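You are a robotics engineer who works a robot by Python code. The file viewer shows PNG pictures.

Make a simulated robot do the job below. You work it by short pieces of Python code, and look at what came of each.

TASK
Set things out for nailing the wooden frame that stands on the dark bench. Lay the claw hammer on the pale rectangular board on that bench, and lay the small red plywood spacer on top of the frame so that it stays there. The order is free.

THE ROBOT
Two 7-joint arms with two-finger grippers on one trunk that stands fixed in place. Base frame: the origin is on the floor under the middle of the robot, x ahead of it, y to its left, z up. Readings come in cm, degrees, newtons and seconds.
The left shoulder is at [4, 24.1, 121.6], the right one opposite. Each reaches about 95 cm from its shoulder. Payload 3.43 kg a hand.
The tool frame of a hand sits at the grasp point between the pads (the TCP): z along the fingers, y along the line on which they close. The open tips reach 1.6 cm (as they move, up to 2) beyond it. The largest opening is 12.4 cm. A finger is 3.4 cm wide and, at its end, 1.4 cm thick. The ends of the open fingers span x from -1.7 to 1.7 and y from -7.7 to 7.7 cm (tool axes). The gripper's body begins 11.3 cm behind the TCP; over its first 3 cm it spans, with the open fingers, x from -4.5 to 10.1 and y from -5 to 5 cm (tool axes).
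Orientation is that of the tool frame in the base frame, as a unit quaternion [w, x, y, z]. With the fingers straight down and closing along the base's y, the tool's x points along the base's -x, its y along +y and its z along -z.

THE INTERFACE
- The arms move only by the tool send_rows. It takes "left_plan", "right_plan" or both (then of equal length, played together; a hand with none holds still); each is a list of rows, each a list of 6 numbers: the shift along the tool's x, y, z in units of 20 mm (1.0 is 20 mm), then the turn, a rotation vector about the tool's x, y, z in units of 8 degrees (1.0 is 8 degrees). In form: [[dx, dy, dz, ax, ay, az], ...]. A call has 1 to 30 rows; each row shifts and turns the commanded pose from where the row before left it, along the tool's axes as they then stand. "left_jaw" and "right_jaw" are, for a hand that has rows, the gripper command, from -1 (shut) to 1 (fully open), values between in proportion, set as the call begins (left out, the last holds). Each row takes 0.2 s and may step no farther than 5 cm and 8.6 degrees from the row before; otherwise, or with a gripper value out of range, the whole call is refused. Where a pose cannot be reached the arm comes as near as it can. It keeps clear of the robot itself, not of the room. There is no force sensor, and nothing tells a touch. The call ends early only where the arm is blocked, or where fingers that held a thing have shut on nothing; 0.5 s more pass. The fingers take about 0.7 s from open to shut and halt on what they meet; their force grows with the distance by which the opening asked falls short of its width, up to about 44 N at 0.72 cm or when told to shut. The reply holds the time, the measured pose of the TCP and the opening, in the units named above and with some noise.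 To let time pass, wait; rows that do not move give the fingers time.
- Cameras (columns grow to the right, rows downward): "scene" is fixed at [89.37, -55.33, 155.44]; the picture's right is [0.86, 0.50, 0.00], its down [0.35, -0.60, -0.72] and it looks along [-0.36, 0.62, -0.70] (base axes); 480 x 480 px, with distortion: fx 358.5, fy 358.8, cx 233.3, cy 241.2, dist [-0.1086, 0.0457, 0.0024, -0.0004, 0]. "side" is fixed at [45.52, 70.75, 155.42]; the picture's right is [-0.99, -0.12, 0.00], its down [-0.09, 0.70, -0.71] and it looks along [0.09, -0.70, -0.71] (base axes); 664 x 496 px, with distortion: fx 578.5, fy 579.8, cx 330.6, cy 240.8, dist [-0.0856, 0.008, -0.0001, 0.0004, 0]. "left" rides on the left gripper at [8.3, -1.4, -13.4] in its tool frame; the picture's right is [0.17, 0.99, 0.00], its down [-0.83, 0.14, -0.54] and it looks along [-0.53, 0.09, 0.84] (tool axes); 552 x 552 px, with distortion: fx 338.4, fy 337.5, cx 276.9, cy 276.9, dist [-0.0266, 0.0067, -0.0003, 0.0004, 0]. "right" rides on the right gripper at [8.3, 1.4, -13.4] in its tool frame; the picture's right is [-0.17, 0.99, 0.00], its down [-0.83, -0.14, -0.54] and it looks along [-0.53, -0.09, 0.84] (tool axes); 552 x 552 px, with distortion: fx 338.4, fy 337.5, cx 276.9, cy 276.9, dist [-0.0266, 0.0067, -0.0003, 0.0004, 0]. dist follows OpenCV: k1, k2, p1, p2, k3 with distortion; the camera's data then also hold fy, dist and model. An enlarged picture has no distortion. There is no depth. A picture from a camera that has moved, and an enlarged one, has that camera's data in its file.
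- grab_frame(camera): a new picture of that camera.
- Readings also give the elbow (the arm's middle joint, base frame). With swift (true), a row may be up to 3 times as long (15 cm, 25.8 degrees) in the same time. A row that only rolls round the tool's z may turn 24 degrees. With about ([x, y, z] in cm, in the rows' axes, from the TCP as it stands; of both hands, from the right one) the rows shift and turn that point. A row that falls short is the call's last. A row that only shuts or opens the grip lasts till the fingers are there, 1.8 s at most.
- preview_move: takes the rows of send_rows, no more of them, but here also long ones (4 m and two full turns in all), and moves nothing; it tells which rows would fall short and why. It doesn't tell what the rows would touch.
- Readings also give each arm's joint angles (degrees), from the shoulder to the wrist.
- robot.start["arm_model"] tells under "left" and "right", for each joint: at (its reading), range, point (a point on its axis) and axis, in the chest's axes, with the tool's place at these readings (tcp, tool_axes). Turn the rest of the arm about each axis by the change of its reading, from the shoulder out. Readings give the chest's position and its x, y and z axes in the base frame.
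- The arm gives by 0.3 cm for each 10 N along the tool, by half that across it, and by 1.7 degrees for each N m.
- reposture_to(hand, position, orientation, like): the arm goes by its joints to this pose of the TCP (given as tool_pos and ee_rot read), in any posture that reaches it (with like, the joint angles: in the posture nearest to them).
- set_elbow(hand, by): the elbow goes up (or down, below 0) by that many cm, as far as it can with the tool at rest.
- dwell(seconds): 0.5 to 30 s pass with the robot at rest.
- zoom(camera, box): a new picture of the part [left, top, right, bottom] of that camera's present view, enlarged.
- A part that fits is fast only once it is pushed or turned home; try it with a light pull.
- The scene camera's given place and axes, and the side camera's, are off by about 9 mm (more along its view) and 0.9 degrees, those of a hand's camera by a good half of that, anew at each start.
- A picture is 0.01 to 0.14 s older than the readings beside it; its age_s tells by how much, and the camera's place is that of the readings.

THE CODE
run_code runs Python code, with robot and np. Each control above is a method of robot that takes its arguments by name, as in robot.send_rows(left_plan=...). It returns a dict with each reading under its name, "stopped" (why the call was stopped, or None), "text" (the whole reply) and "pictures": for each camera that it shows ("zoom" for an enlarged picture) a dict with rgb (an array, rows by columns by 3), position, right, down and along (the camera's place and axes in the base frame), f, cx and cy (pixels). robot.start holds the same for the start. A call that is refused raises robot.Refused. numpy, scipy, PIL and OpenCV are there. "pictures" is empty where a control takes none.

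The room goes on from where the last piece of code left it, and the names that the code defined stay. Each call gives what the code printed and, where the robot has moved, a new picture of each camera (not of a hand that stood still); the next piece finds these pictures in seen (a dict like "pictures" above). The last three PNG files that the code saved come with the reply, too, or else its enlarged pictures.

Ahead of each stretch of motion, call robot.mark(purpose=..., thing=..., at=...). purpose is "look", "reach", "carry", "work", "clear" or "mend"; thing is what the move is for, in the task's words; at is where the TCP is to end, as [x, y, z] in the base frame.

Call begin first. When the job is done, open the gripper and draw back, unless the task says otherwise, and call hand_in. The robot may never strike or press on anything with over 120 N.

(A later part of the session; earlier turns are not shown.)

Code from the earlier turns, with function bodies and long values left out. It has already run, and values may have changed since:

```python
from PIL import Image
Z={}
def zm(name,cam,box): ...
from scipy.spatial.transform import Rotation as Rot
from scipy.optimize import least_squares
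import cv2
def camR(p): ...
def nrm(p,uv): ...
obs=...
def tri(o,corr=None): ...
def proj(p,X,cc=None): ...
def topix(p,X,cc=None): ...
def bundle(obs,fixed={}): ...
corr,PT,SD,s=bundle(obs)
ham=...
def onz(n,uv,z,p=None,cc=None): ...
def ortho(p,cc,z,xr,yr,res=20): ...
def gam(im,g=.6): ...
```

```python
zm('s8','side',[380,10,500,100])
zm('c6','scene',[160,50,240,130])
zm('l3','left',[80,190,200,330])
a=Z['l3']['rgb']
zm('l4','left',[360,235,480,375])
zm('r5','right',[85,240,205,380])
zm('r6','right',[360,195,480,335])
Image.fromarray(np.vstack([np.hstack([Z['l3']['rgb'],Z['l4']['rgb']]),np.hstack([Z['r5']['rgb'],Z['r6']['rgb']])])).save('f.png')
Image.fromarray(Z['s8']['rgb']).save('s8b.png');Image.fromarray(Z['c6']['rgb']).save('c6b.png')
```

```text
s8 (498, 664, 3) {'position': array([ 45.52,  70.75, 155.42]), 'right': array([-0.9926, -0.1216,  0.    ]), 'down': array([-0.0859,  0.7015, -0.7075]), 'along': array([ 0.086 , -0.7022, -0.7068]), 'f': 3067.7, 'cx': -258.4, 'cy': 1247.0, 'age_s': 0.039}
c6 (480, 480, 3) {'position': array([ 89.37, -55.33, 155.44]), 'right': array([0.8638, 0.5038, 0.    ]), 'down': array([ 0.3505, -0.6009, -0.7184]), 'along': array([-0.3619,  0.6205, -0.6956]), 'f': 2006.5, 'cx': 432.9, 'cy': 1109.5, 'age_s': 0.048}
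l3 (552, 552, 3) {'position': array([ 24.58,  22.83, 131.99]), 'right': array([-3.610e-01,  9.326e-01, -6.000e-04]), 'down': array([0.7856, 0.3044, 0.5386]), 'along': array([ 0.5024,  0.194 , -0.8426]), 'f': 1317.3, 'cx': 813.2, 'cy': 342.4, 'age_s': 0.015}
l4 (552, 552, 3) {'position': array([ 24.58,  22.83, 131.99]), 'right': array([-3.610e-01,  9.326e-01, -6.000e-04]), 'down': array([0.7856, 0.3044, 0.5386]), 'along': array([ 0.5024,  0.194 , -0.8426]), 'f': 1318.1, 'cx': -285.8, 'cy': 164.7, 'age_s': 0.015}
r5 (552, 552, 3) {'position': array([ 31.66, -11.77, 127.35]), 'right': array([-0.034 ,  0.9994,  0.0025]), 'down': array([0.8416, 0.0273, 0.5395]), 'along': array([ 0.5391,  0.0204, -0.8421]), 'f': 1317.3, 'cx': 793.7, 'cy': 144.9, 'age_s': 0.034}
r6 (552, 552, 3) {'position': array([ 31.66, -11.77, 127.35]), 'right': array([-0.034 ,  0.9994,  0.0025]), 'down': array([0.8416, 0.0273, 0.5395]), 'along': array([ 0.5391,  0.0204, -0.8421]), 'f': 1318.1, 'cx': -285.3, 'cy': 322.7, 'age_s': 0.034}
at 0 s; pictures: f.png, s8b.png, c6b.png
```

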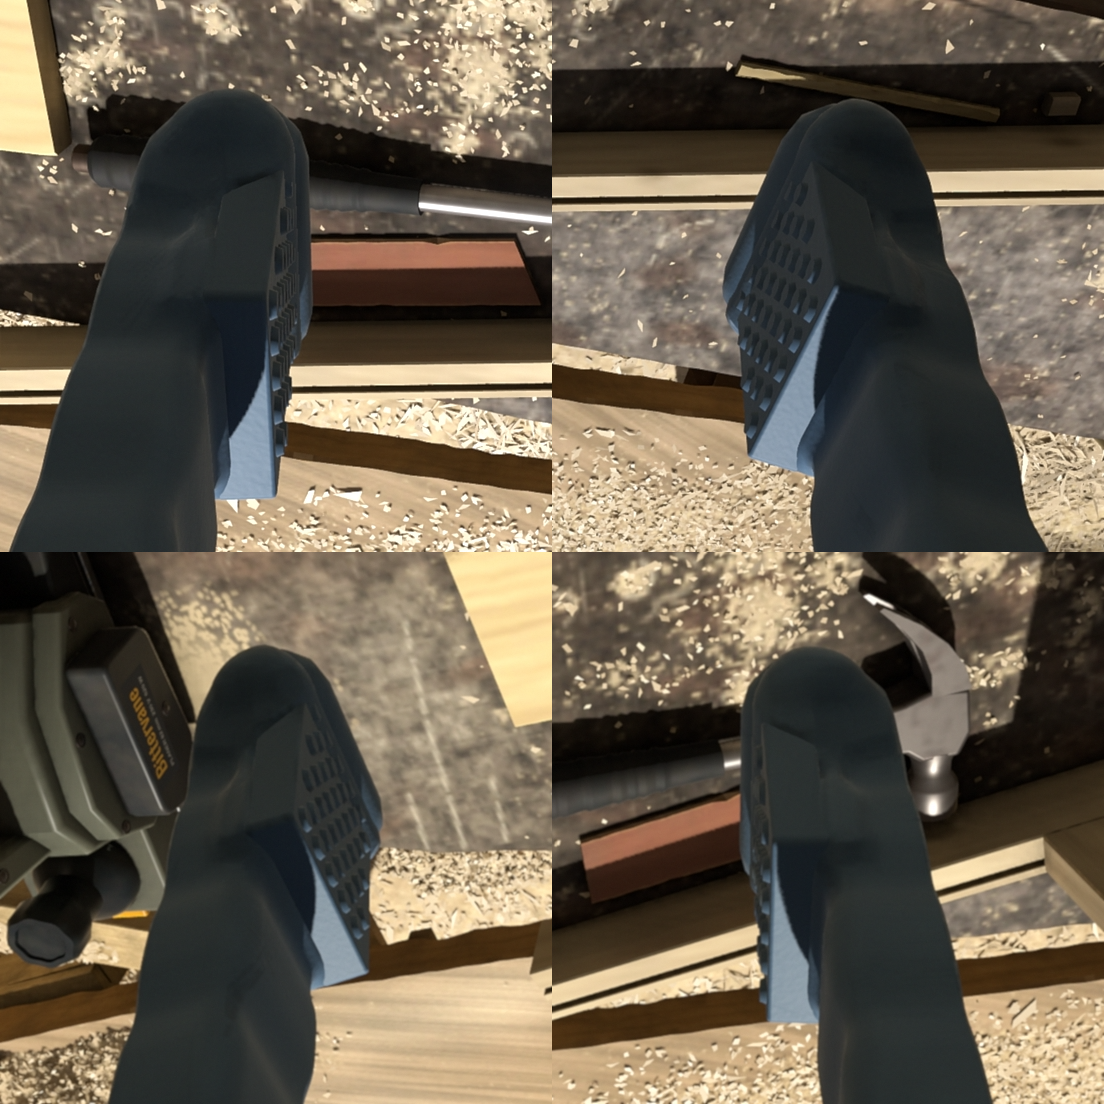

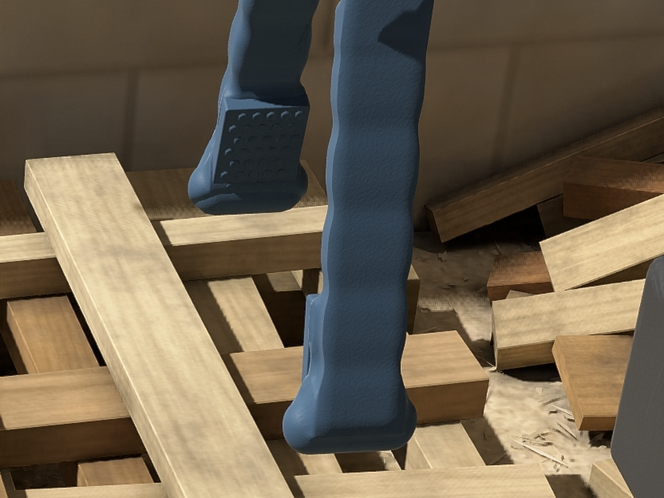

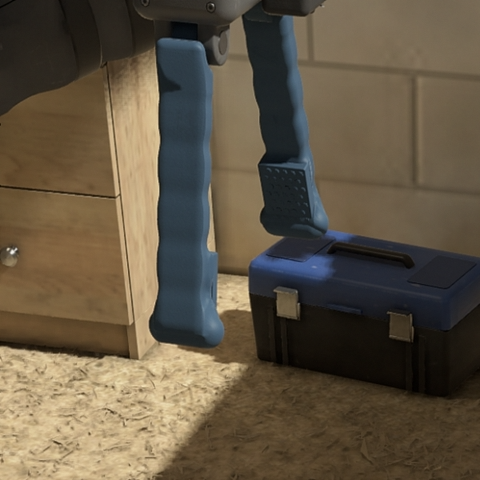

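```python
def q2R(q): return Rot.from_quat([q[1],q[2],q[3],q[0]]).as_matrix()
S0=robot.start
TL=(np.array(S0['left_tool_pos']),q2R(S0['left_ee_rot']));TR=(np.array(S0['right_tool_pos']),q2R(S0['right_ee_rot']))
fob=[ # T, kind, sx, sy, pic, uv, sigma px
(TL,0,-1,1,'s6',(326,423),3),(TL,0,1,1,'s6',(402,421),3),(TL,0,-1,1,'c6',(313,225),3),(TL,0,1,1,'c6',(275,220),3),
(TL,0,-1,-1,'s6',(195,138),3),(TL,0,1,-1,'s6',(259,136),3),(TL,0,-1,-1,'c6',(206,330),3),(TL,0,1,-1,'c6',(167,325),3),
(TR,0,-1,1,'s8',(310,427),4),(TR,0,1,1,'s8',(390,424),4),(TR,0,-1,1,'c5',(386,209),3),(TR,0,1,1,'c5',(340,200),3),
(TR,0,-1,-1,'s8',(211,191),4),(TR,0,1,-1,'s8',(285,188),4),(TR,0,-1,-1,'c5',(214,398),3),(TR,0,1,-1,'c5',(164,387),3),
(TL,0,1,-1,'l3',(226,150),7),(TL,0,1,1,'l4',(298,157),7),(TR,0,1,-1,'r5',(262,151),7),(TR,0,1,1,'r6',(263,154),7),
(TL,1,1,-1,'l3',(267,290),2),(TL,1,-1,-1,'l3',(276,497),2),(TL,1,1,1,'l4',(283,286),2),(TL,1,-1,1,'l4',(196,455),2),
(TR,1,1,-1,'r5',(291,261),2),(TR,1,-1,-1,'r5',(368,421),2),(TR,1,1,1,'r6',(221,291),2),(TR,1,-1,1,'r6',(215,468),2),
(TL,1,-1,-1,'s6',(223,81),4),(TL,1,1,-1,'s6',(292,84),4),(TR,1,-1,-1,'s8',(226,108),4),(TR,1,1,-1,'s8',(309,108),4),
(TR,1,1,1,'c5',(310,152),3),(TR,1,-1,1,'c5',(362,163),3),(TL,1,1,1,'c6',(259,165),3),(TL,1,-1,1,'c6',(303,170),3)]
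obs['bD']=[('s2',(211,402)),('r1',(450,329)),('c1',(180,266)),('l3',(56,155))]
obs['sC'].append(('l3',(515,239)));obs['sD'].append(('l3',(541,305)))
def bundle(obs,fob):
    keys=list(obs)
    X0=np.array([tri(obs[k])[0] for k in keys])
    cs='sclr'
    sig={'s':np.r_[[.5,.5,.8],[np.radians(.55)]*3],'c':np.r_[[.5,.5,.8],[np.radians(.55)]*3],
         'l':np.r_[[.3,.3,.45],[np.radians(.32)]*3],'r':np.r_[[.3,.3,.45],[np.radians(.32)]*3]}
    f0=np.array([1,6.98,.88,1.1,6.2,-2.]);fs=np.array([.1,.1,.1,.5,.5,1])
    def res(v):
        corr={c:v[6*i:6*i+6] for i,c in enumerate(cs)}
        F=v[24:30].reshape(2,3)
        X=v[30:].reshape(-1,3);r=[]
        D=dict(zip(keys,X))
        for k in obs:
            for n,uv in obs[k]:
                p=Z[n]
                r+=list((proj(p,D[k],corr[n[0]])-nrm(p,uv)[:2])*p['f']/1.5)
        for T,kd,sx,sy,n,uv,sg in fob:
            p=Z[n]
            r+=list((proj(p,T[0]+T[1]@(F[kd]*[sx,sy,1]),corr[n[0]])-nrm(p,uv)[:2])*p['f']/sg)
        for c in cs: r+=list(corr[c]/sig[c])
        r+=list((v[24:30]-f0)/fs)
        return np.array(r)
    s=least_squares(res,np.r_[np.zeros(24),f0,X0.ravel()],x_scale='jac',loss='soft_l1',f_scale=2)
    corr={c:s.x[6*i:6*i+6] for i,c in enumerate(cs)}
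    cov=np.linalg.inv(s.jac.T@s.jac)
    sd=np.sqrt(np.diag(cov))[30:].reshape(-1,3)
    print('finger',s.x[24:30].round(2),'rms',np.sqrt((s.fun**2).mean()).round(2),'max',np.abs(s.fun).max().round(1))
    return corr,dict(zip(keys,s.x[30:].reshape(-1,3))),dict(zip(keys,sd)),s
corr,PT,SD,s=bundle(obs,fob)
for c in corr: print(c,corr[c][:3].round(2),np.degrees(corr[c][3:]).round(2))
for k in PT: print(k,PT[k].round(2),SD[k].round(2),tri(obs[k],corr)[1])
for k,o in ham.items(): print(k,tri(o,corr))
AM=robot.start['arm_model'];CH=np.array(S0['chest position'])
def fk(q,h='left'):
    m=AM[h];R=np.eye(3);t=np.zeros(3);pts=[];axs=[]
    for i in range(7):
        p=np.array(m['point'][i]);a=np.array(m['axis'][i]);a=a/np.linalg.norm(a)
        pts.append(R@p+t+CH);axs.append(R@a)
        Ri=Rot.from_rotvec(a*np.radians(q[i]-m['at'][i])).as_matrix()
        t=t+R@(p-Ri@p);R=R@Ri
    return R@np.array(m['tcp'])+t+CH,R@np.array(m['tool_axes']).T,np.array(pts),np.array(axs)
for e in [2,10,20,25,30,35,40,50,60]:
    q=list(AM['left']['at']);q[3]=e
    _,_,pts,_=fk(q);print(e,np.linalg.norm(pts[5]-pts[1]).round(2))
```

```text
finger [ 1.09  6.98  0.88  1.22  5.53 -2.19] rms 0.77 max 5.3
s [ 0.19 -0.13 -0.18] [ 0.16 -0.43  0.48]
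c [ 0.23 -0.73  0.36] [0.23 0.17 0.61]
l [-0.08 -0.12  0.47] [ 0.67  0.02 -0.63]
r [ 0.07 -0.58 -0.95] [ 0.15 -0.52  0.61]
bA [ 73.64 -27.02  64.09] [0.21 0.15 0.27] [0.04, 0.09, 0.1]
bB [ 62.21 -29.88  64.12] [0.2  0.15 0.26] [0.03, 0.04, 0.04]
bC [56.77 -8.55 64.24] [0.19 0.12 0.24] [0.12, 0.03, 0.11]
bD [68.26 -5.68 64.05] [0.21 0.13 0.25] [0.07, 0.13, 0.09, 0.02]
sA [73.76  8.65 62.65] [0.22 0.12 0.25] [0.04, 0.07, 0.09]
sB [69.66  7.3  62.51] [0.21 0.11 0.25] [0.02, 0.06, 0.06]
sC [64.74 19.37 62.61] [0.21 0.11 0.24] [0.02, 0.02, 0.08, 0.06]
sD [68.45 21.96 62.63] [0.22 0.12 0.25] [0.03, 0.03, 0.03, 0.03]
nh [ 66.24  32.91 105.85] [0.12 0.08 0.17] [0.03, 0.02, 0.02]
nb [ 66.29  32.96 100.53] [0.13 0.09 0.18] [0.05, 0.1, 0.07]
spot [ 65.11  35.31 100.56] [0.13 0.09 0.18] [0.03, 0.08, 0.06]
tN [ 90.   -27.21 100.64] [0.16 0.11 0.2 ] [0.08, 0.08, 0.04]
tF [ 92.17 -26.34 100.63] [0.17 0.11 0.21] [0.02, 0.02, 0.02]
tNb [ 89.99 -27.24  95.85] [0.17 0.11 0.21] [0.02, 0.02]
lN [ 90.27 -27.12  67.2 ] [0.24 0.14 0.27] [0.3, 0.21, 0.11]
lF [ 92.5  -26.27  67.23] [0.24 0.14 0.28] [0.48, 0.37, 0.15]
gripend (array([63.36695724, 13.84021615, 63.94874138]), [0.08, 0.17, 0.11, 0.19])
neck (array([61.48598988, 21.39588876, 63.72315197]), [0.11, 0.02, 0.12])
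ring (array([66.11904178,  3.31936283, 63.58936855]), [0.05, 0.06, 0.07])
butt (array([68.00316499, -4.47324114, 63.663444  ]), [0.03, 0.26, 0.28])
face (array([66.42612245, 26.34539542, 63.59567365]), [0.07, 0.12, 0.17])
2 69.99
10 70.17
20 69.92
25 69.59
30 69.14
35 68.55
40 67.83
50 66.0
60 63.68
at 0 s; pictures: none, as the robot has not moved
```

```python
SH=np.array(AM['left']['point'][1])+CH
def unit(v): v=np.array(v,float);return v/np.linalg.norm(v)
def rv(ax,deg): return Rot.from_rotvec(unit(ax)*np.radians(deg)).as_matrix()
UP=np.array([0,0,1.])
def toolR(az,lean=0,roll=0):
    # tool x at azimuth az; lean: fingers point toward +x(tool); roll about the level x direction, fingers point away from the robot
    x=np.array([np.cos(np.radians(az)),np.sin(np.radians(az)),0]);z=-UP;y=np.cross(z,x)
    R=np.array([x,y,z]).T
    return rv(x,roll)@R@rv([0,1,0],lean)
print(toolR(-75,20,10).round(2))
neck=tri(ham['neck'],corr)[0];butt=tri(ham['butt'],corr)[0]
hd=unit((butt-neck)*[1,1,0]);haz=np.degrees(np.arctan2(hd[1],hd[0]));print(haz)
BC=np.mean([PT[k] for k in['bA','bB','bC','bD']],0);ba=unit((PT['bC']+PT['bD']-PT['bA']-PT['bB'])*[1,1,0]);bb=np.cross(ba,UP)
print(BC,ba,bb)
for a,b,yaw in [(2,-1,0),(2,-1.5,10),(2,-1,15),(2.5,-1,20),(2.5,-.5,25),(3,-1,25)]:
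    out=[]
    for lean,roll in [(20,4),(25,0),(25,4),(25,8),(30,4),(30,8)]:
        R=toolR(haz+yaw,lean,roll);p=BC+a*ba+b*bb+UP*2.6
        out.append(np.linalg.norm(p-24.5*R[:,2]-SH).round(1))
    print(a,b,yaw,out)
```

```text
[[ 0.19 -0.95  0.25]
 [-0.92 -0.25 -0.29]
 [ 0.34 -0.17 -0.93]]
-75.85980024790302
[ 65.21906083 -17.78241964  64.12439385] [-0.24604744  0.96925779  0.        ] [ 0.96925779  0.24604744 -0.        ]
2 -1 0 [np.float64(72.4), np.float64(72.6), np.float64(71.6), np.float64(70.6), np.float64(70.9), np.float64(70.0)]
2 -1.5 10 [np.float64(71.4), np.float64(71.1), np.float64(70.4), np.float64(69.7), np.float64(69.5), np.float64(68.8)]
2 -1 15 [np.float64(71.5), np.float64(71.0), np.float64(70.3), np.float64(69.7), np.float64(69.4), np.float64(68.8)]
2.5 -1 20 [np.float64(71.0), np.float64(70.3), np.float64(69.8), np.float64(69.3), np.float64(68.8), np.float64(68.3)]
2.5 -0.5 25 [np.float64(71.2), np.float64(70.3), np.float64(69.9), np.float64(69.5), np.float64(68.8), np.float64(68.5)]
3 -1 25 [np.float64(70.5), np.float64(69.7), np.float64(69.3), np.float64(68.9), np.float64(68.2), np.float64(67.9)]
at 0 s; pictures: none, as the robot has not moved
```

```python
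from scipy.spatial.transform import Slerp
from scipy.interpolate import PchipInterpolator
cur=[TL[0].copy(),TL[1].copy()];last=S0
def rows_of(poses,start=None):
    p,R=start or cur;rows=[]
    for p2,R2 in poses:
        rows.append([float(v) for v in np.r_[R.T@(p2-p)/2,np.degrees(Rot.from_matrix(R.T@R2).as_rotvec())/8]]);p,R=p2,R2
    return rows
def path(wps,v=3.5,w=7.,start=None,ease=.6,nmin=2):
    W=[tuple(start or cur)]+[(np.array(p,float),R) for p,R in wps]
    c=[max(np.linalg.norm(b[0]-a[0])/v,np.degrees(Rot.from_matrix(a[1].T@b[1]).magnitude())/w,1e-3) for a,b in zip(W,W[1:])]
    T=np.r_[0,np.cumsum(c)]
    fp=PchipInterpolator(T,np.array([a[0] for a in W]));fr=Slerp(T,Rot.from_matrix([a[1] for a in W]))
    n=max(nmin,int(np.ceil(T[-1])))
    while True:
        k=np.arange(n);wt=np.minimum(1,np.minimum(k+1,n-k)/3.)**ease if ease else np.ones(n)
        t=np.minimum(np.cumsum(wt)/wt.sum()*T[-1],T[-1])
        poses=[(fp(x),fr(x).as_matrix()) for x in t]
        r=np.array(rows_of(poses,W[0]))
        if np.linalg.norm(r[:,:3],axis=1).max()*2<=min(4.9,v*1.3) and np.linalg.norm(r[:,3:],axis=1).max()*8<=min(8.4,w*1.3): return poses
        n+=1
def meas(r): return np.array(r['left_tool_pos']),q2R(r['left_ee_rot'])
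def go(poses,jaw=None):
    global last
    kw={} if jaw is None else {'left_jaw':float(np.clip(2*jaw/12.4-1,-1,1))}
    r=robot.send_rows(left_plan=rows_of(poses),**kw);last=r
    cur[0],cur[1]=poses[-1][0].copy(),poses[-1][1].copy()
    p,R=meas(r)
    print('rows',len(poses),'stopped',r['stopped'],'pos',p,'err',(p-cur[0]).round(2),'rot err',np.degrees(Rot.from_matrix(R@cur[1].T).as_rotvec()).round(2),'w',r['left_gripper_width'],'q',r['left_joint angles'],'elbow',r['left_elbow'])
    return r
def pv(wps):
    r=robot.preview_move(left_plan=rows_of([(np.array(p,float),R) for p,R in wps]));print(r['text']);return r
U=unit((PT['nb']-(PT['tN']+PT['tF'])/2)*[1,1,0]);V=np.cross(UP,U);print(U,V)
ZB=62.1
G=neck+hd*3.0;G[2]=ZB+2.6
RG=toolR(haz,25,3)
RPRE=toolR(haz,25,8)
PRE=G-RG[:,2]*8+V*1.0
PL=BC+2.7*ba-1*bb+UP*2.6;RPL=toolR(haz+15,27,7)
print(G,PRE,PL)
ps=path([(PRE,RPRE)]);print(len(ps))
r=pv(ps+[(G,RG),(G+UP*8+V*4,RG),(PL+UP*5,RPL),(PL,RPL)])
print(r.keys())
```

```text
[-0.38347383  0.92355174 -0.        ] [-0.92355174 -0.38347383  0.        ]
[62.21887618 18.4867862  64.7       ] [60.10141219 21.28911836 71.94052579] [ 63.58547495 -15.41147106  66.72439385]
16
every row is in reach
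dict_keys(['stopped', 'text', 'every row is in reach', 'pictures'])
at 0 s; pictures: scene, side
```

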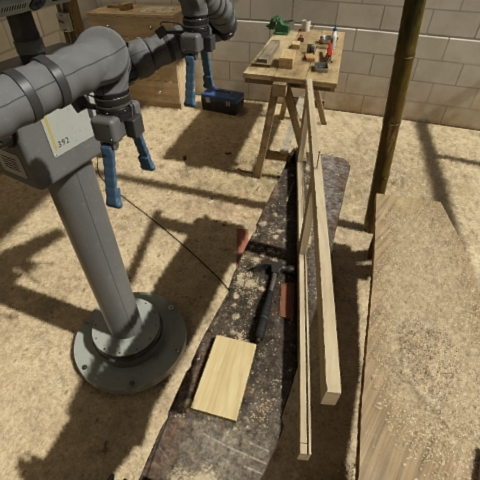

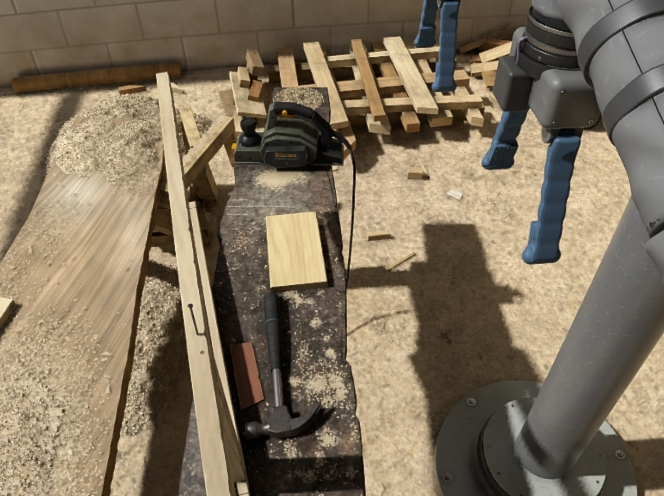

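```python
def vd(p): return float((np.array(p)-PT['tN'])@V)
print([round(vd(p-24.5*R[:,2]),1) for p,R in ps+[(G,RG)]])
robot.mark(purpose='reach',thing='claw hammer',at=G.round(1).tolist())
r=go(ps,jaw=3.2)
print(r['pictures'].keys())
```

```text
[31.7, 30.0, 28.0, 26.1, 24.3, 22.6, 20.9, 19.4, 17.9, 16.5, 15.2, 14.0, 12.9, 11.8, 11.1, 10.6, 7.8]
rows 16 stopped None pos [59.95 21.29 71.78] err [-0.15  0.   -0.16] rot err [ 0.15  0.34 -0.08] w 3.16 q [44.2, 40.3, -61.1, 78.7, -126.7, 67.3, -68.8] elbow [25.93, 45.81, 101.56]
dict_keys([])
at 4 s; pictures: scene, left, side
```

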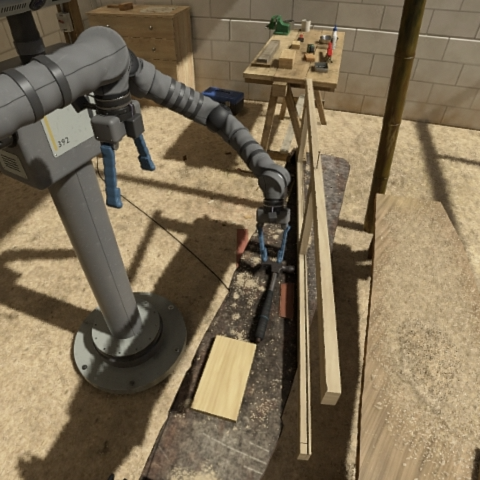

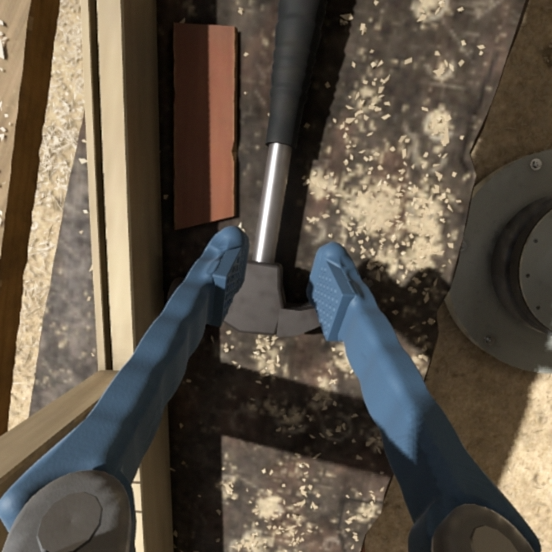

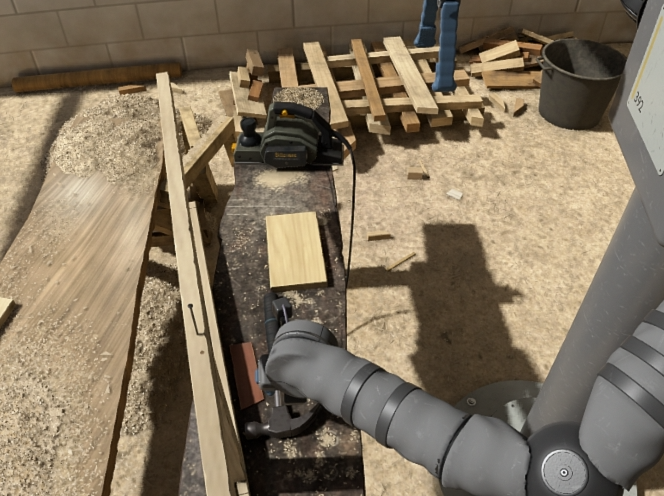

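```python
T1=meas(last)
Z['l5']=seen['left']
zm('l6','left',[130,10,400,280]);zm('l7','left',[180,210,380,360]);zm('c7','scene',[235,215,315,295])
Image.fromarray(gam(Z['l6']['rgb'],.7)).resize((1104,1104),Image.BICUBIC).save('l6.png')
Image.fromarray(gam(Z['l7']['rgb'],.7)).save('l7.png')
Image.fromarray(gam(Z['c7']['rgb'],.7)).resize((960,960),Image.BICUBIC).save('c7.png')
for k in ['sA','sB','sC','sD']: print(k,2*topix(Z['l6'],PT[k],corr['l']).round(1))
```

```text
l6 (552, 552, 3) {'position': array([59.68, 19.4 , 87.45]), 'right': array([-0.9206, -0.3851, -0.0637]), 'down': array([-0.3902,  0.9126,  0.1221]), 'along': array([ 0.011 ,  0.1373, -0.9905]), 'f': 678.2, 'cx': 300.6, 'cy': 545.6, 'age_s': 0.037}
l7 (552, 552, 3) {'position': array([59.68, 19.4 , 87.45]), 'right': array([-0.9206, -0.3851, -0.0637]), 'down': array([-0.3902,  0.9126,  0.1221]), 'along': array([ 0.011 ,  0.1373, -0.9905]), 'f': 930.1, 'cx': 267.5, 'cy': 253.4, 'age_s': 0.037}
c7 (480, 480, 3) {'position': array([ 89.37, -55.33, 155.44]), 'right': array([0.8638, 0.5038, 0.    ]), 'down': array([ 0.3505, -0.6009, -0.7184]), 'along': array([-0.3619,  0.6205, -0.6956]), 'f': 2134.2, 'cx': -10.1, 'cy': 157.4, 'age_s': 0.037}
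sA [190.2  28.2]
sB [442.8  47.2]
sC [436.6 830.4]
sD [195.2 882.2]
at 4 s; pictures: l6.png, l7.png, c7.png
```

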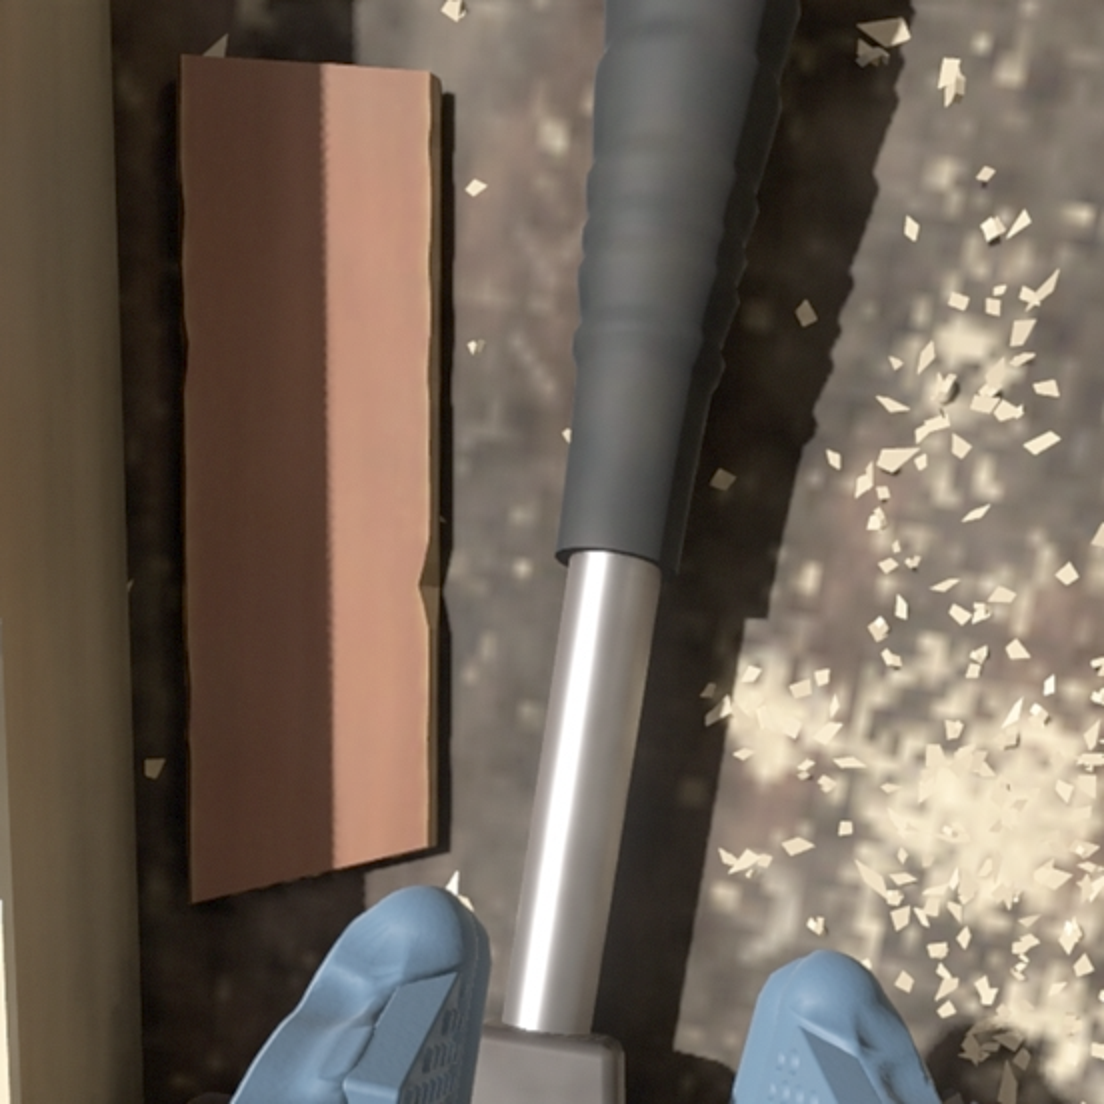

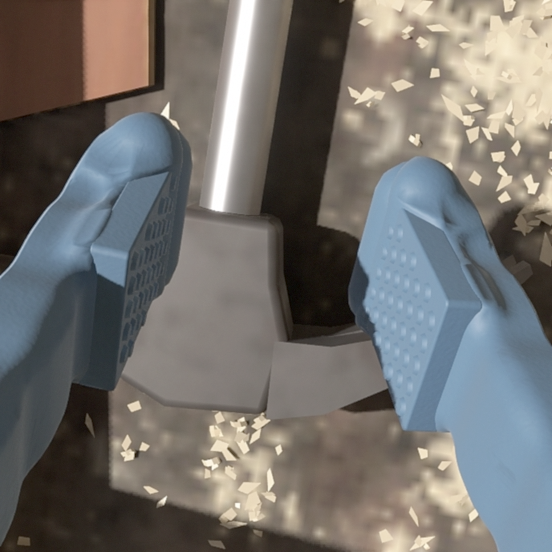

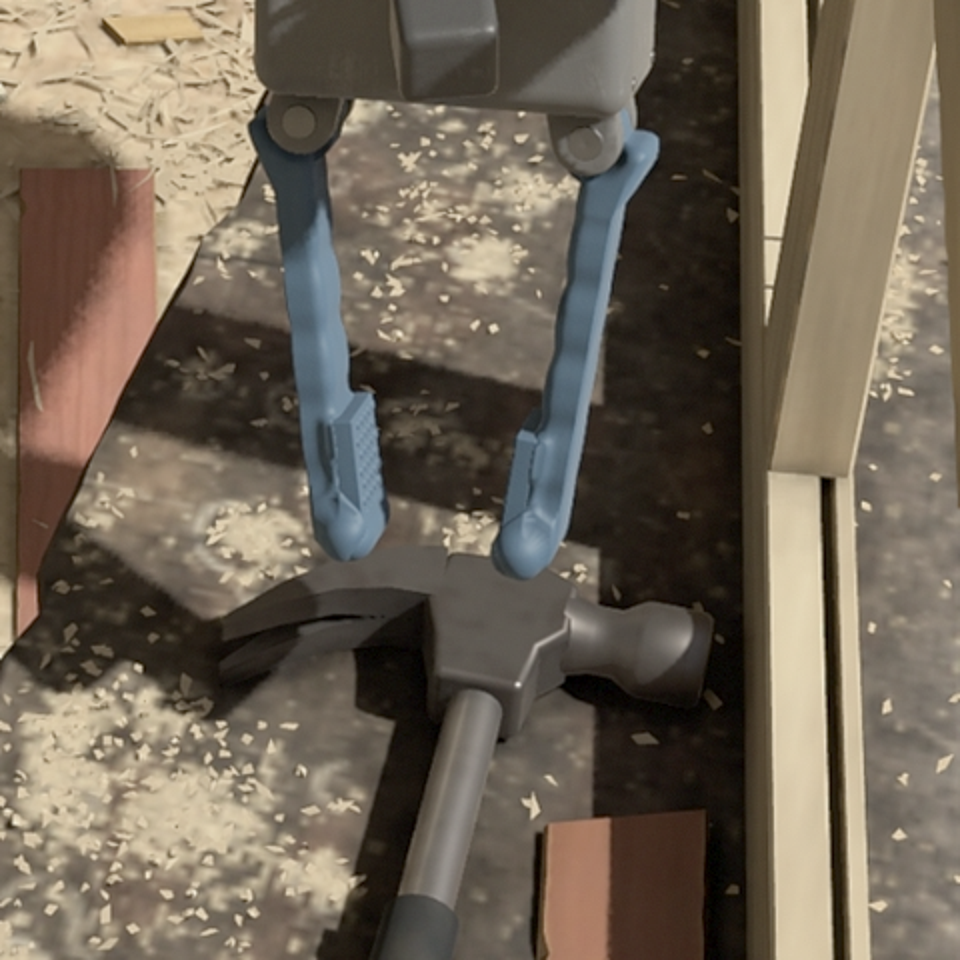

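```python
def h2(u,v): return ((u+.5)/2-.5,(v+.5)/2-.5)
obs['sA'].append(('l6',h2(181,55)));obs['sB'].append(('l6',h2(431,72)));obs['sC']+=[('l6',h2(429,847)),('c7',h2(546,824))];obs['sD']+=[('l6',h2(191,903)),('c7',h2(706,810))]
obs['ch1']=[('l6',h2(476,186)),('s4',(232,63)),('c3',(263,342))]
obs['ch2']=[('l6',h2(154,768)),('s4',(130,293)),('c3',(396,205)),('c7',h2(733,889))]
obs['ch3']=[('l6',h2(454,10)),('s4',(211,12)),('c3',(261,383))]
fixp=[(T1[0]+T1[1]@np.array([1.09,2.33,1.27]),'c7',h2(342,533),2),(T1[0]+T1[1]@np.array([1.09,-2.33,1.27]),'c7',h2(524,551),2),
      (T1[0]+T1[1]@np.array([1.09,2.33,1.27]),'l7',(421,193),6),(T1[0]+T1[1]@np.array([1.09,-2.33,1.27]),'l7',(142,151),6)]
def bundle(obs,fob,fixp):
    keys=list(obs)
    X0=np.array([tri(obs[k])[0] for k in keys])
    cs='sclr'
    sig={'s':np.r_[[.6,.6,.9],[np.radians(.6)]*3],'c':np.r_[[.6,.6,.9],[np.radians(.6)]*3],
         'l':np.r_[[.35,.35,.55],[np.radians(.4)]*3],'r':np.r_[[.35,.35,.55],[np.radians(.4)]*3]}
    f0=np.array([1,6.98,.88,1.1,6.2,-2.]);fs=np.array([.1,.1,.1,.5,.5,1])
    def res(v):
        corr={c:v[6*i:6*i+6] for i,c in enumerate(cs)}
        F=v[24:30].reshape(2,3)
        X=v[30:].reshape(-1,3);r=[]
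        D=dict(zip(keys,X))
        for k,x0 in zip(keys,X0):
            for n,uv in obs[k]:
                p=Z[n];sg=np.hypot(1.5/p['f'],.05/np.linalg.norm(x0-p['position']))
                r+=list((proj(p,D[k],corr[n[0]])-nrm(p,uv)[:2])/sg)
        for T,kd,sx,sy,n,uv,sg in fob:
            p=Z[n]
            r+=list((proj(p,T[0]+T[1]@(F[kd]*[sx,sy,1]),corr[n[0]])-nrm(p,uv)[:2])*p['f']/sg)
        for X1,n,uv,sg in fixp:
            p=Z[n];r+=list((proj(p,X1,corr[n[0]])-nrm(p,uv)[:2])*p['f']/sg)
        for c in cs: r+=list(corr[c]/sig[c])
        r+=list((v[24:30]-f0)/fs)
        return np.array(r)
    s=least_squares(res,np.r_[np.zeros(24),f0,X0.ravel()],x_scale='jac',loss='soft_l1',f_scale=2)
    corr={c:s.x[6*i:6*i+6] for i,c in enumerate(cs)}
    cov=np.linalg.inv(s.jac.T@s.jac)
    sd=np.sqrt(np.diag(cov))[30:].reshape(-1,3)
    print('finger',s.x[24:30].round(2),'rms',np.sqrt((s.fun**2).mean()).round(2),'max',np.abs(s.fun).max().round(1),np.abs(s.fun).argmax())
    return corr,dict(zip(keys,s.x[30:].reshape(-1,3))),dict(zip(keys,sd)),s
corr,PT,SD,s=bundle(obs,fob,fixp)
for c in corr: print(c,corr[c][:3].round(2),np.degrees(corr[c][3:]).round(2))
for k in PT: print(k,PT[k].round(2),SD[k].round(2),tri(obs[k],corr)[1])
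ham['gripend'].append(('l6',h2(618,566)));ham['neck'].append(('l6',h2(547,1035)))
for k,o in ham.items(): print(k,tri(o,corr))
```

```text
finger [ 1.1   7.01  1.09  1.23  5.57 -1.95] rms 1.27 max 13.3 130
s [ 0.09 -0.11 -0.42] [-0.01 -0.42  0.47]
c [ 0.13 -0.66  0.31] [0.16 0.3  0.49]
l [-0.14 -0.29  0.57] [ 0.58  0.23 -0.56]
r [ 0.04 -0.72 -0.85] [ 0.15 -0.41  0.59]
bA [ 73.8  -26.97  63.59] [0.11 0.12 0.16] [0.05, 0.08, 0.12]
bB [ 62.32 -29.86  63.6 ] [0.1  0.12 0.17] [0.01, 0.02, 0.02]
bC [56.85 -8.45 63.74] [0.09 0.1  0.17] [0.15, 0.04, 0.15]
bD [68.37 -5.54 63.58] [0.09 0.09 0.16] [0.05, 0.13, 0.1, 0.02]
sA [73.93  8.85 62.18] [0.07 0.06 0.12] [0.02, 0.07, 0.08, 0.01]
sB [69.82  7.49 62.06] [0.07 0.06 0.12] [0.02, 0.05, 0.06, 0.02]
sC [64.86 19.58 62.14] [0.06 0.05 0.12] [0.0, 0.04, 0.08, 0.06, 0.02, 0.04]
sD [68.57 22.21 62.18] [0.06 0.06 0.12] [0.04, 0.04, 0.04, 0.02, 0.07, 0.01]
nh [ 66.37  33.03 105.61] [0.09 0.08 0.11] [0.03, 0.03, 0.04]
nb [ 66.42  33.1  100.28] [0.1  0.08 0.12] [0.02, 0.1, 0.1]
spot [ 65.24  35.46 100.3 ] [0.09 0.08 0.11] [0.06, 0.08, 0.04]
tN [ 90.16 -27.17 100.37] [0.12 0.09 0.12] [0.1, 0.09, 0.06]
tF [ 92.34 -26.3  100.35] [0.11 0.09 0.12] [0.02, 0.02, 0.0]
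tNb [ 90.16 -27.2   95.56] [0.12 0.09 0.13] [0.02, 0.02]
lN [ 90.52 -27.07  66.72] [0.12 0.1  0.15] [0.34, 0.24, 0.12]
lF [ 92.76 -26.21  66.76] [0.13 0.1  0.16] [0.52, 0.4, 0.16]
ch1 [68.45  8.72 61.72] [0.07 0.07 0.13] [0.31, 0.27, 0.58]
ch2 [70.24 20.25 61.77] [0.06 0.06 0.12] [0.04, 0.03, 0.07, 0.03]
ch3 [69.83  6.37 61.99] [0.07 0.07 0.12] [0.41, 0.44, 0.84]
gripend (array([63.4671287 , 14.05458999, 63.49003499]), [0.05, 0.2, 0.13, 0.18, 0.05])
neck (array([61.56676041, 21.66037104, 63.28380991]), [0.15, 0.09, 0.08, 0.13])
ring (array([66.24928422,  3.49356288, 63.11624029]), [0.08, 0.09, 0.09])
butt (array([68.14237437, -4.33204555, 63.1818292 ]), [0.02, 0.28, 0.28])
face (array([66.57450978, 26.59504622, 63.14728197]), [0.06, 0.15, 0.18])
at 4 s; pictures: none, as the robot has not moved
```

```python
obs['ch1']=obs['ch1'][:2];obs['ch3']=obs['ch3'][:2];obs['lN']=obs['lN'][1:];obs['lF']=obs['lF'][1:]
corr,PT,SD,s=bundle(obs,fob,fixp)
for c in corr: print(c,corr[c][:3].round(2),np.degrees(corr[c][3:]).round(2))
for k in PT: print(k,PT[k].round(2),SD[k].round(2),tri(obs[k],corr)[1])
for k,o in ham.items(): print(k,tri(o,corr))
n0=2*sum(len(o) for o in obs.values())
for f,e in zip(fob,s.fun[n0:].reshape(-1,2)): print(f[1:5],e.round(1),end='; ')
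print(s.fun[n0+2*len(fob):].round(1))
print(onz('l6',h2(112,50),61.7),onz('l6',h2(143,1050),61.7))
for uv in [(570,562),(661,570),(503,1025),(590,1032)]: print(onz('l6',h2(*uv),63.2))
```

```text
finger [ 1.1   7.    1.1   1.23  5.57 -1.95] rms 0.6 max 2.4 165
s [ 0.03 -0.1  -0.41] [-0.01 -0.38  0.49]
c [ 0.23 -0.66  0.31] [0.16 0.23 0.49]
l [-0.14 -0.28  0.58] [ 0.59  0.23 -0.58]
r [ 0.03 -0.72 -0.84] [ 0.15 -0.38  0.57]
bA [ 73.77 -26.95  63.6 ] [0.11 0.12 0.17] [0.08, 0.06, 0.13]
bB [ 62.3  -29.84  63.61] [0.1  0.12 0.17] [0.03, 0.05, 0.03]
bC [56.83 -8.43 63.76] [0.09 0.1  0.17] [0.16, 0.05, 0.15]
bD [68.34 -5.53 63.61] [0.09 0.09 0.16] [0.03, 0.11, 0.09, 0.01]
sA [73.91  8.86 62.2 ] [0.07 0.06 0.12] [0.02, 0.05, 0.06, 0.03]
sB [69.8   7.49 62.08] [0.07 0.07 0.12] [0.03, 0.07, 0.07, 0.04]
sC [64.85 19.57 62.15] [0.06 0.05 0.12] [0.01, 0.02, 0.09, 0.05, 0.01, 0.07]
sD [68.55 22.2  62.19] [0.06 0.06 0.12] [0.05, 0.02, 0.04, 0.03, 0.06, 0.03]
nh [ 66.36  33.03 105.61] [0.1  0.08 0.11] [0.04, 0.03, 0.03]
nb [ 66.41  33.1  100.27] [0.1  0.08 0.12] [0.03, 0.09, 0.1]
spot [ 65.23  35.45 100.29] [0.1  0.08 0.11] [0.08, 0.1, 0.03]
tN [ 90.17 -27.15 100.35] [0.12 0.09 0.12] [0.06, 0.06, 0.05]
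tF [ 92.35 -26.27 100.34] [0.12 0.09 0.12] [0.01, 0.01, 0.01]
tNb [ 90.18 -27.17  95.54] [0.12 0.1  0.13] [0.02, 0.02]
lN [ 90.58 -27.02  66.68] [0.12 0.11 0.18] [0.0, 0.0]
lF [ 92.84 -26.15  66.68] [0.12 0.11 0.18] [0.02, 0.02]
ch1 [68.47  8.8  61.84] [0.16 0.25 0.49] [0.03, 0.03]
ch2 [70.22 20.24 61.79] [0.06 0.06 0.13] [0.03, 0.02, 0.05, 0.04]
ch3 [69.87  6.41 62.02] [0.21 0.32 0.56] [0.01, 0.01]
gripend (array([63.45066881, 14.05337419, 63.50344908]), [0.05, 0.17, 0.13, 0.18, 0.03])
neck (array([61.55201831, 21.64942259, 63.29103126]), [0.15, 0.08, 0.07, 0.13])
ring (array([66.22572847,  3.49688803, 63.12724457]), [0.08, 0.09, 0.11])
butt (array([68.12009558, -4.32562077, 63.19167201]), [0.02, 0.27, 0.26])
face (array([66.55056971, 26.58000442, 63.15696966]), [0.07, 0.13, 0.17])
(0, -1, 1, 's6') [-0.   0.4]; (0, 1, 1, 's6') [-1.3 -0.6]; (0, -1, 1, 'c6') [ 0.6 -0.4]; (0, 1, 1, 'c6') [-0.2 -0.4]; (0, -1, -1, 's6') [ 0.2 -0.3]; (0, 1, -1, 's6') [-0.8 -0.9]; (0, -1, -1, 'c6') [0.6 0.8]; (0, 1, -1, 'c6') [-1.   0.5]; (0, -1, 1, 's8') [ 0.4 -0.3]; (0, 1, 1, 's8') [ 0.5 -0.6]; (0, -1, 1, 'c5') [-0.  -0.6]; (0, 1, 1, 'c5') [ 0.2 -0.4]; (0, -1, -1, 's8') [ 0.5 -0.8]; (0, 1, -1, 's8') [-0.1 -0.9]; (0, -1, -1, 'c5') [-0.1  0.2]; (0, 1, -1, 'c5') [-0.2  0.2]; (0, 1, -1, 'l3') [0.9 0.2]; (0, 1, 1, 'l4') [0.1 0.1]; (0, 1, -1, 'r5') [ 0.7 -0.6]; (0, 1, 1, 'r6') [-0.6 -0.2]; (1, 1, -1, 'l3') [-0.4  2.4]; (1, -1, -1, 'l3') [ 0.  -0.5]; (1, 1, 1, 'l4') [ 0.1 -1.6]; (1, -1, 1, 'l4') [-0.3  0.4]; (1, 1, -1, 'r5') [0.1 1.1]; (1, -1, -1, 'r5') [-0.3 -0.7]; (1, 1, 1, 'r6') [-0.1 -1. ]; (1, -1, 1, 'r6') [0.4 0.9]; (1, -1, -1, 's6') [-0.7  2.4]; (1, 1, -1, 's6') [0.  0.6]; (1, -1, -1, 's8') [0.5 0.8]; (1, 1, -1, 's8') [ 0.5 -0.2]; (1, 1, 1, 'c5') [-0.6  0.3]; (1, -1, 1, 'c5') [-0.5 -0.2]; (1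, 1, 1, 'c6') [-0.4  0.2]; (1, -1, 1, 'c6') [0.4 0.3]; [ 1.3  0.3 -1.8  0.2 -0.4 -0.5  0.9 -0.8  0.1 -0.2 -0.5 -0.  -0.6  0.8
  0.4 -1.1  0.3  0.3  0.4  0.8 -0.4 -0.8  1.1  1.5  0.6 -1.5  0.1 -2.1
 -1.5  0.4 -1.   1.4  1.   0.2  2.2  0.3 -1.3  0.1]
[75.38952862  9.0309841  61.7       ] [68.53254871 25.25731136 61.7       ]
[64.24258663 14.24857842 63.2       ]
[62.7729574  13.78374681 63.2       ]
[62.25258668 21.90209998 63.2       ]
[60.80057076 21.40367914 63.2       ]
at 4 s; pictures: none, as the robot has not moved
```

```python
ZB=61.7
neck=np.array([61.53,21.65,63.2]);butt=tri(ham['butt'],corr)[0]
hd=unit((butt-neck)*[1,1,0]);haz=np.degrees(np.arctan2(hd[1],hd[0]))
BC=np.mean([PT[k] for k in['bA','bB','bC','bD']],0)
G=neck+hd*3.1+np.array([.05,0,0]);G[2]=64.42
RG=toolR(haz,25,3)
robot.mark(purpose='reach',thing='claw hammer',at=G.round(1).tolist())
r=go(path([(G-RG[:,2]*2.8+hd*.4,RG),(G,RG)],v=1.6))
T2=meas(r)
zm('c8','scene',[235,235,315,315]);zm('l8','left',[180,180,380,380])
Image.fromarray(gam(Z['c8']['rgb'],.7)).resize((960,960),Image.BICUBIC).save('c8.png')
```

```text
rows 6 stopped None pos [62.43 18.77 64.5 ] err [0.09 0.12 0.08] rot err [ 0.13 -0.2  -0.12] w 3.16 q [45.6, 27.2, -62.2, 54.5, -120.3, 64.8, -80.9] elbow [29.4, 38.52, 99.06]
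c8 (480, 480, 3) {'position': array([ 89.37, -55.33, 155.44]), 'right': array([0.8638, 0.5038, 0.    ]), 'down': array([ 0.3505, -0.6009, -0.7184]), 'along': array([-0.3619,  0.6205, -0.6956]), 'f': 2129.5, 'cx': -10.1, 'cy': 37.7, 'age_s': 0.033}
l8 (552, 552, 3) {'position': array([63.27, 17.21, 80.17]), 'right': array([-0.9225, -0.3855,  0.0161]), 'down': array([-0.3804,  0.9156,  0.13  ]), 'along': array([-0.0648,  0.1138, -0.9914]), 'f': 927.1, 'cx': 267.5, 'cy': 267.3, 'age_s': 0.033}
at 6 s; pictures: scene, left, side, l8.png, c8.png
```

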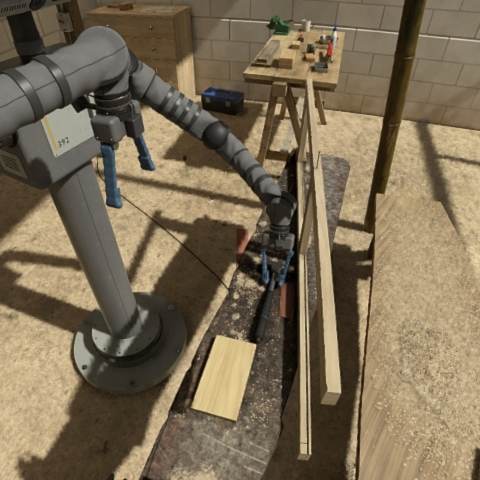

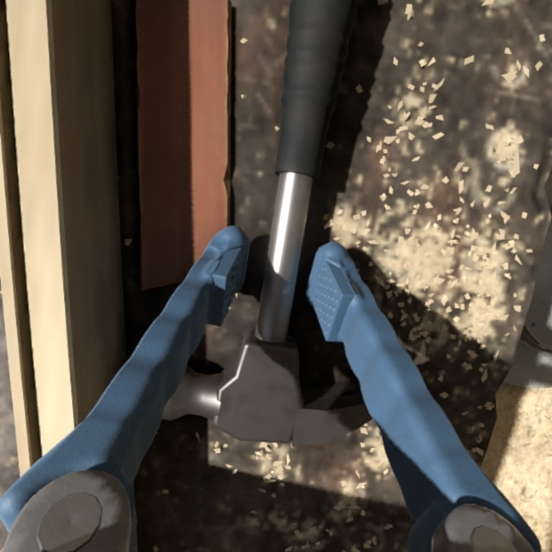

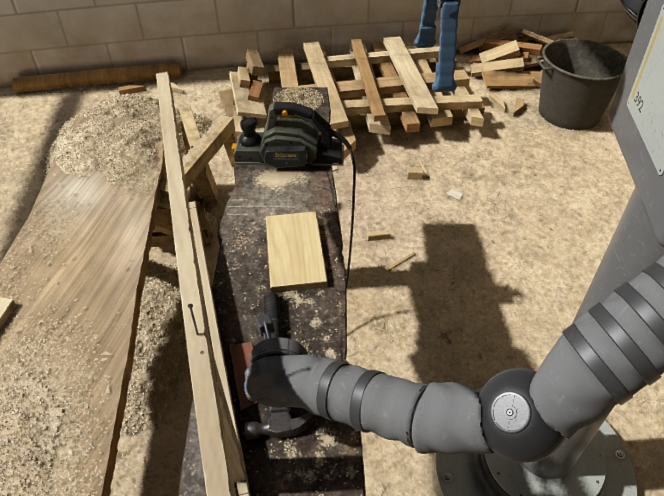

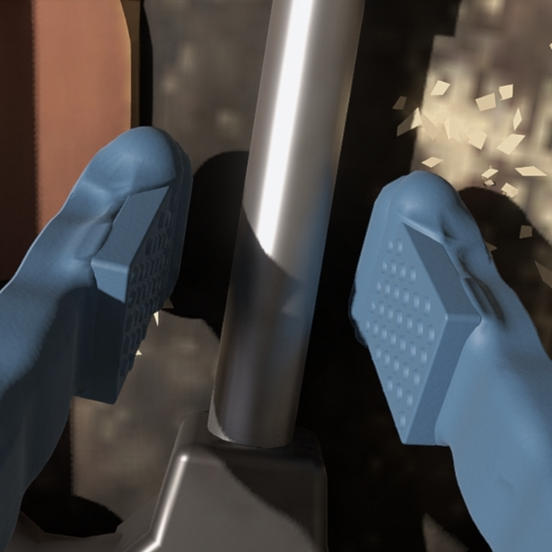

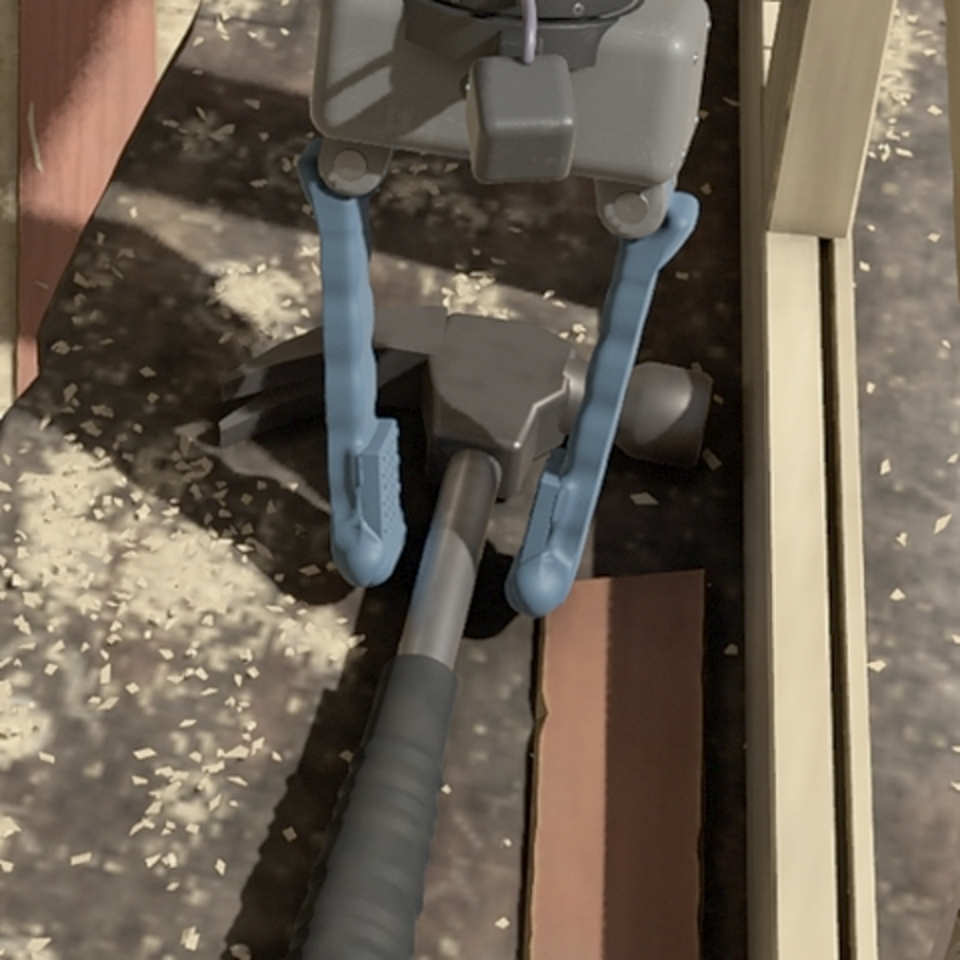

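```python
G2=cur[0]+np.array([-.1,0,-.3])
robot.mark(purpose='reach',thing='claw hammer',at=G2.round(1).tolist())
r=go([(G2,RG)])
r=go([(G2,RG)],jaw=0)
TG=meas(r)
zm('l9','left',[180,180,380,380])
PL=BC+2.6*ba-1*bb;PL[2]=TG[0][2]+1.95;RPL=toolR(haz+15,27,7)
if 1.0<r['left_gripper_width']<2.2:
    robot.mark(purpose='carry',thing='claw hammer',at=PL.round(1).tolist())
    r=go(path([(G2+UP*2.5+V*.7,RG),(G2+UP*5.5+V*2+hd*.5,RG)],v=1.5))
    zm('l10','left',[180,180,380,380]);zm('c9','scene',[200,220,330,350])
```

```text
rows 1 stopped None pos [62.28 18.84 64.37] err [0.04 0.19 0.25] rot err [ 0.15 -0.35 -0.09] w 3.16 q [45.5, 27.2, -62.2, 54.7, -120.4, 64.5, -80.7] elbow [29.11, 38.2, 99.07]
rows 1 stopped None pos [62.25 18.75 64.23] err [0.01 0.1  0.11] rot err [-0.14  0.04 -0.03] w 1.57 q [45.5, 27.0, -62.1, 53.9, -119.9, 64.7, -81.3] elbow [29.09, 38.34, 98.87]
l9 (552, 552, 3) {'position': array([63.13, 17.13, 79.91]), 'right': array([-0.9215, -0.3877,  0.0213]), 'down': array([-0.3821,  0.9152,  0.1277]), 'along': array([-0.0691,  0.1096, -0.9916]), 'f': 927.1, 'cx': 267.5, 'cy': 267.3, 'age_s': 0.036}
rows 4 stopped None pos [60.49 17.41 69.53] err [-0.03  0.02 -0.09] rot err [ 0.09  0.12 -0.19] w 1.53 q [45.6, 33.2, -61.9, 70.4, -125.9, 70.0, -70.6] elbow [27.9, 41.7, 100.22]
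l10 (552, 552, 3) {'position': array([61.48, 15.71, 85.35]), 'right': array([-0.9215, -0.388 ,  0.019 ]), 'down': array([-0.3823,  0.9145,  0.1325]), 'along': array([-0.0688,  0.1148, -0.991 ]), 'f': 927.1, 'cx': 267.5, 'cy': 267.3, 'age_s': 0.021}
c9 (480, 480, 3) {'position': array([ 89.37, -55.33, 155.44]), 'right': array([0.8638, 0.5038, 0.    ]), 'down': array([ 0.3505, -0.6009, -0.7184]), 'along': array([-0.3619,  0.6205, -0.6956]), 'f': 1304.0, 'cx': 122.2, 'cy': 78.1, 'age_s': 0.02}
at 8 s; pictures: scene, left, side, l9.png, l10.png, c9.png
```

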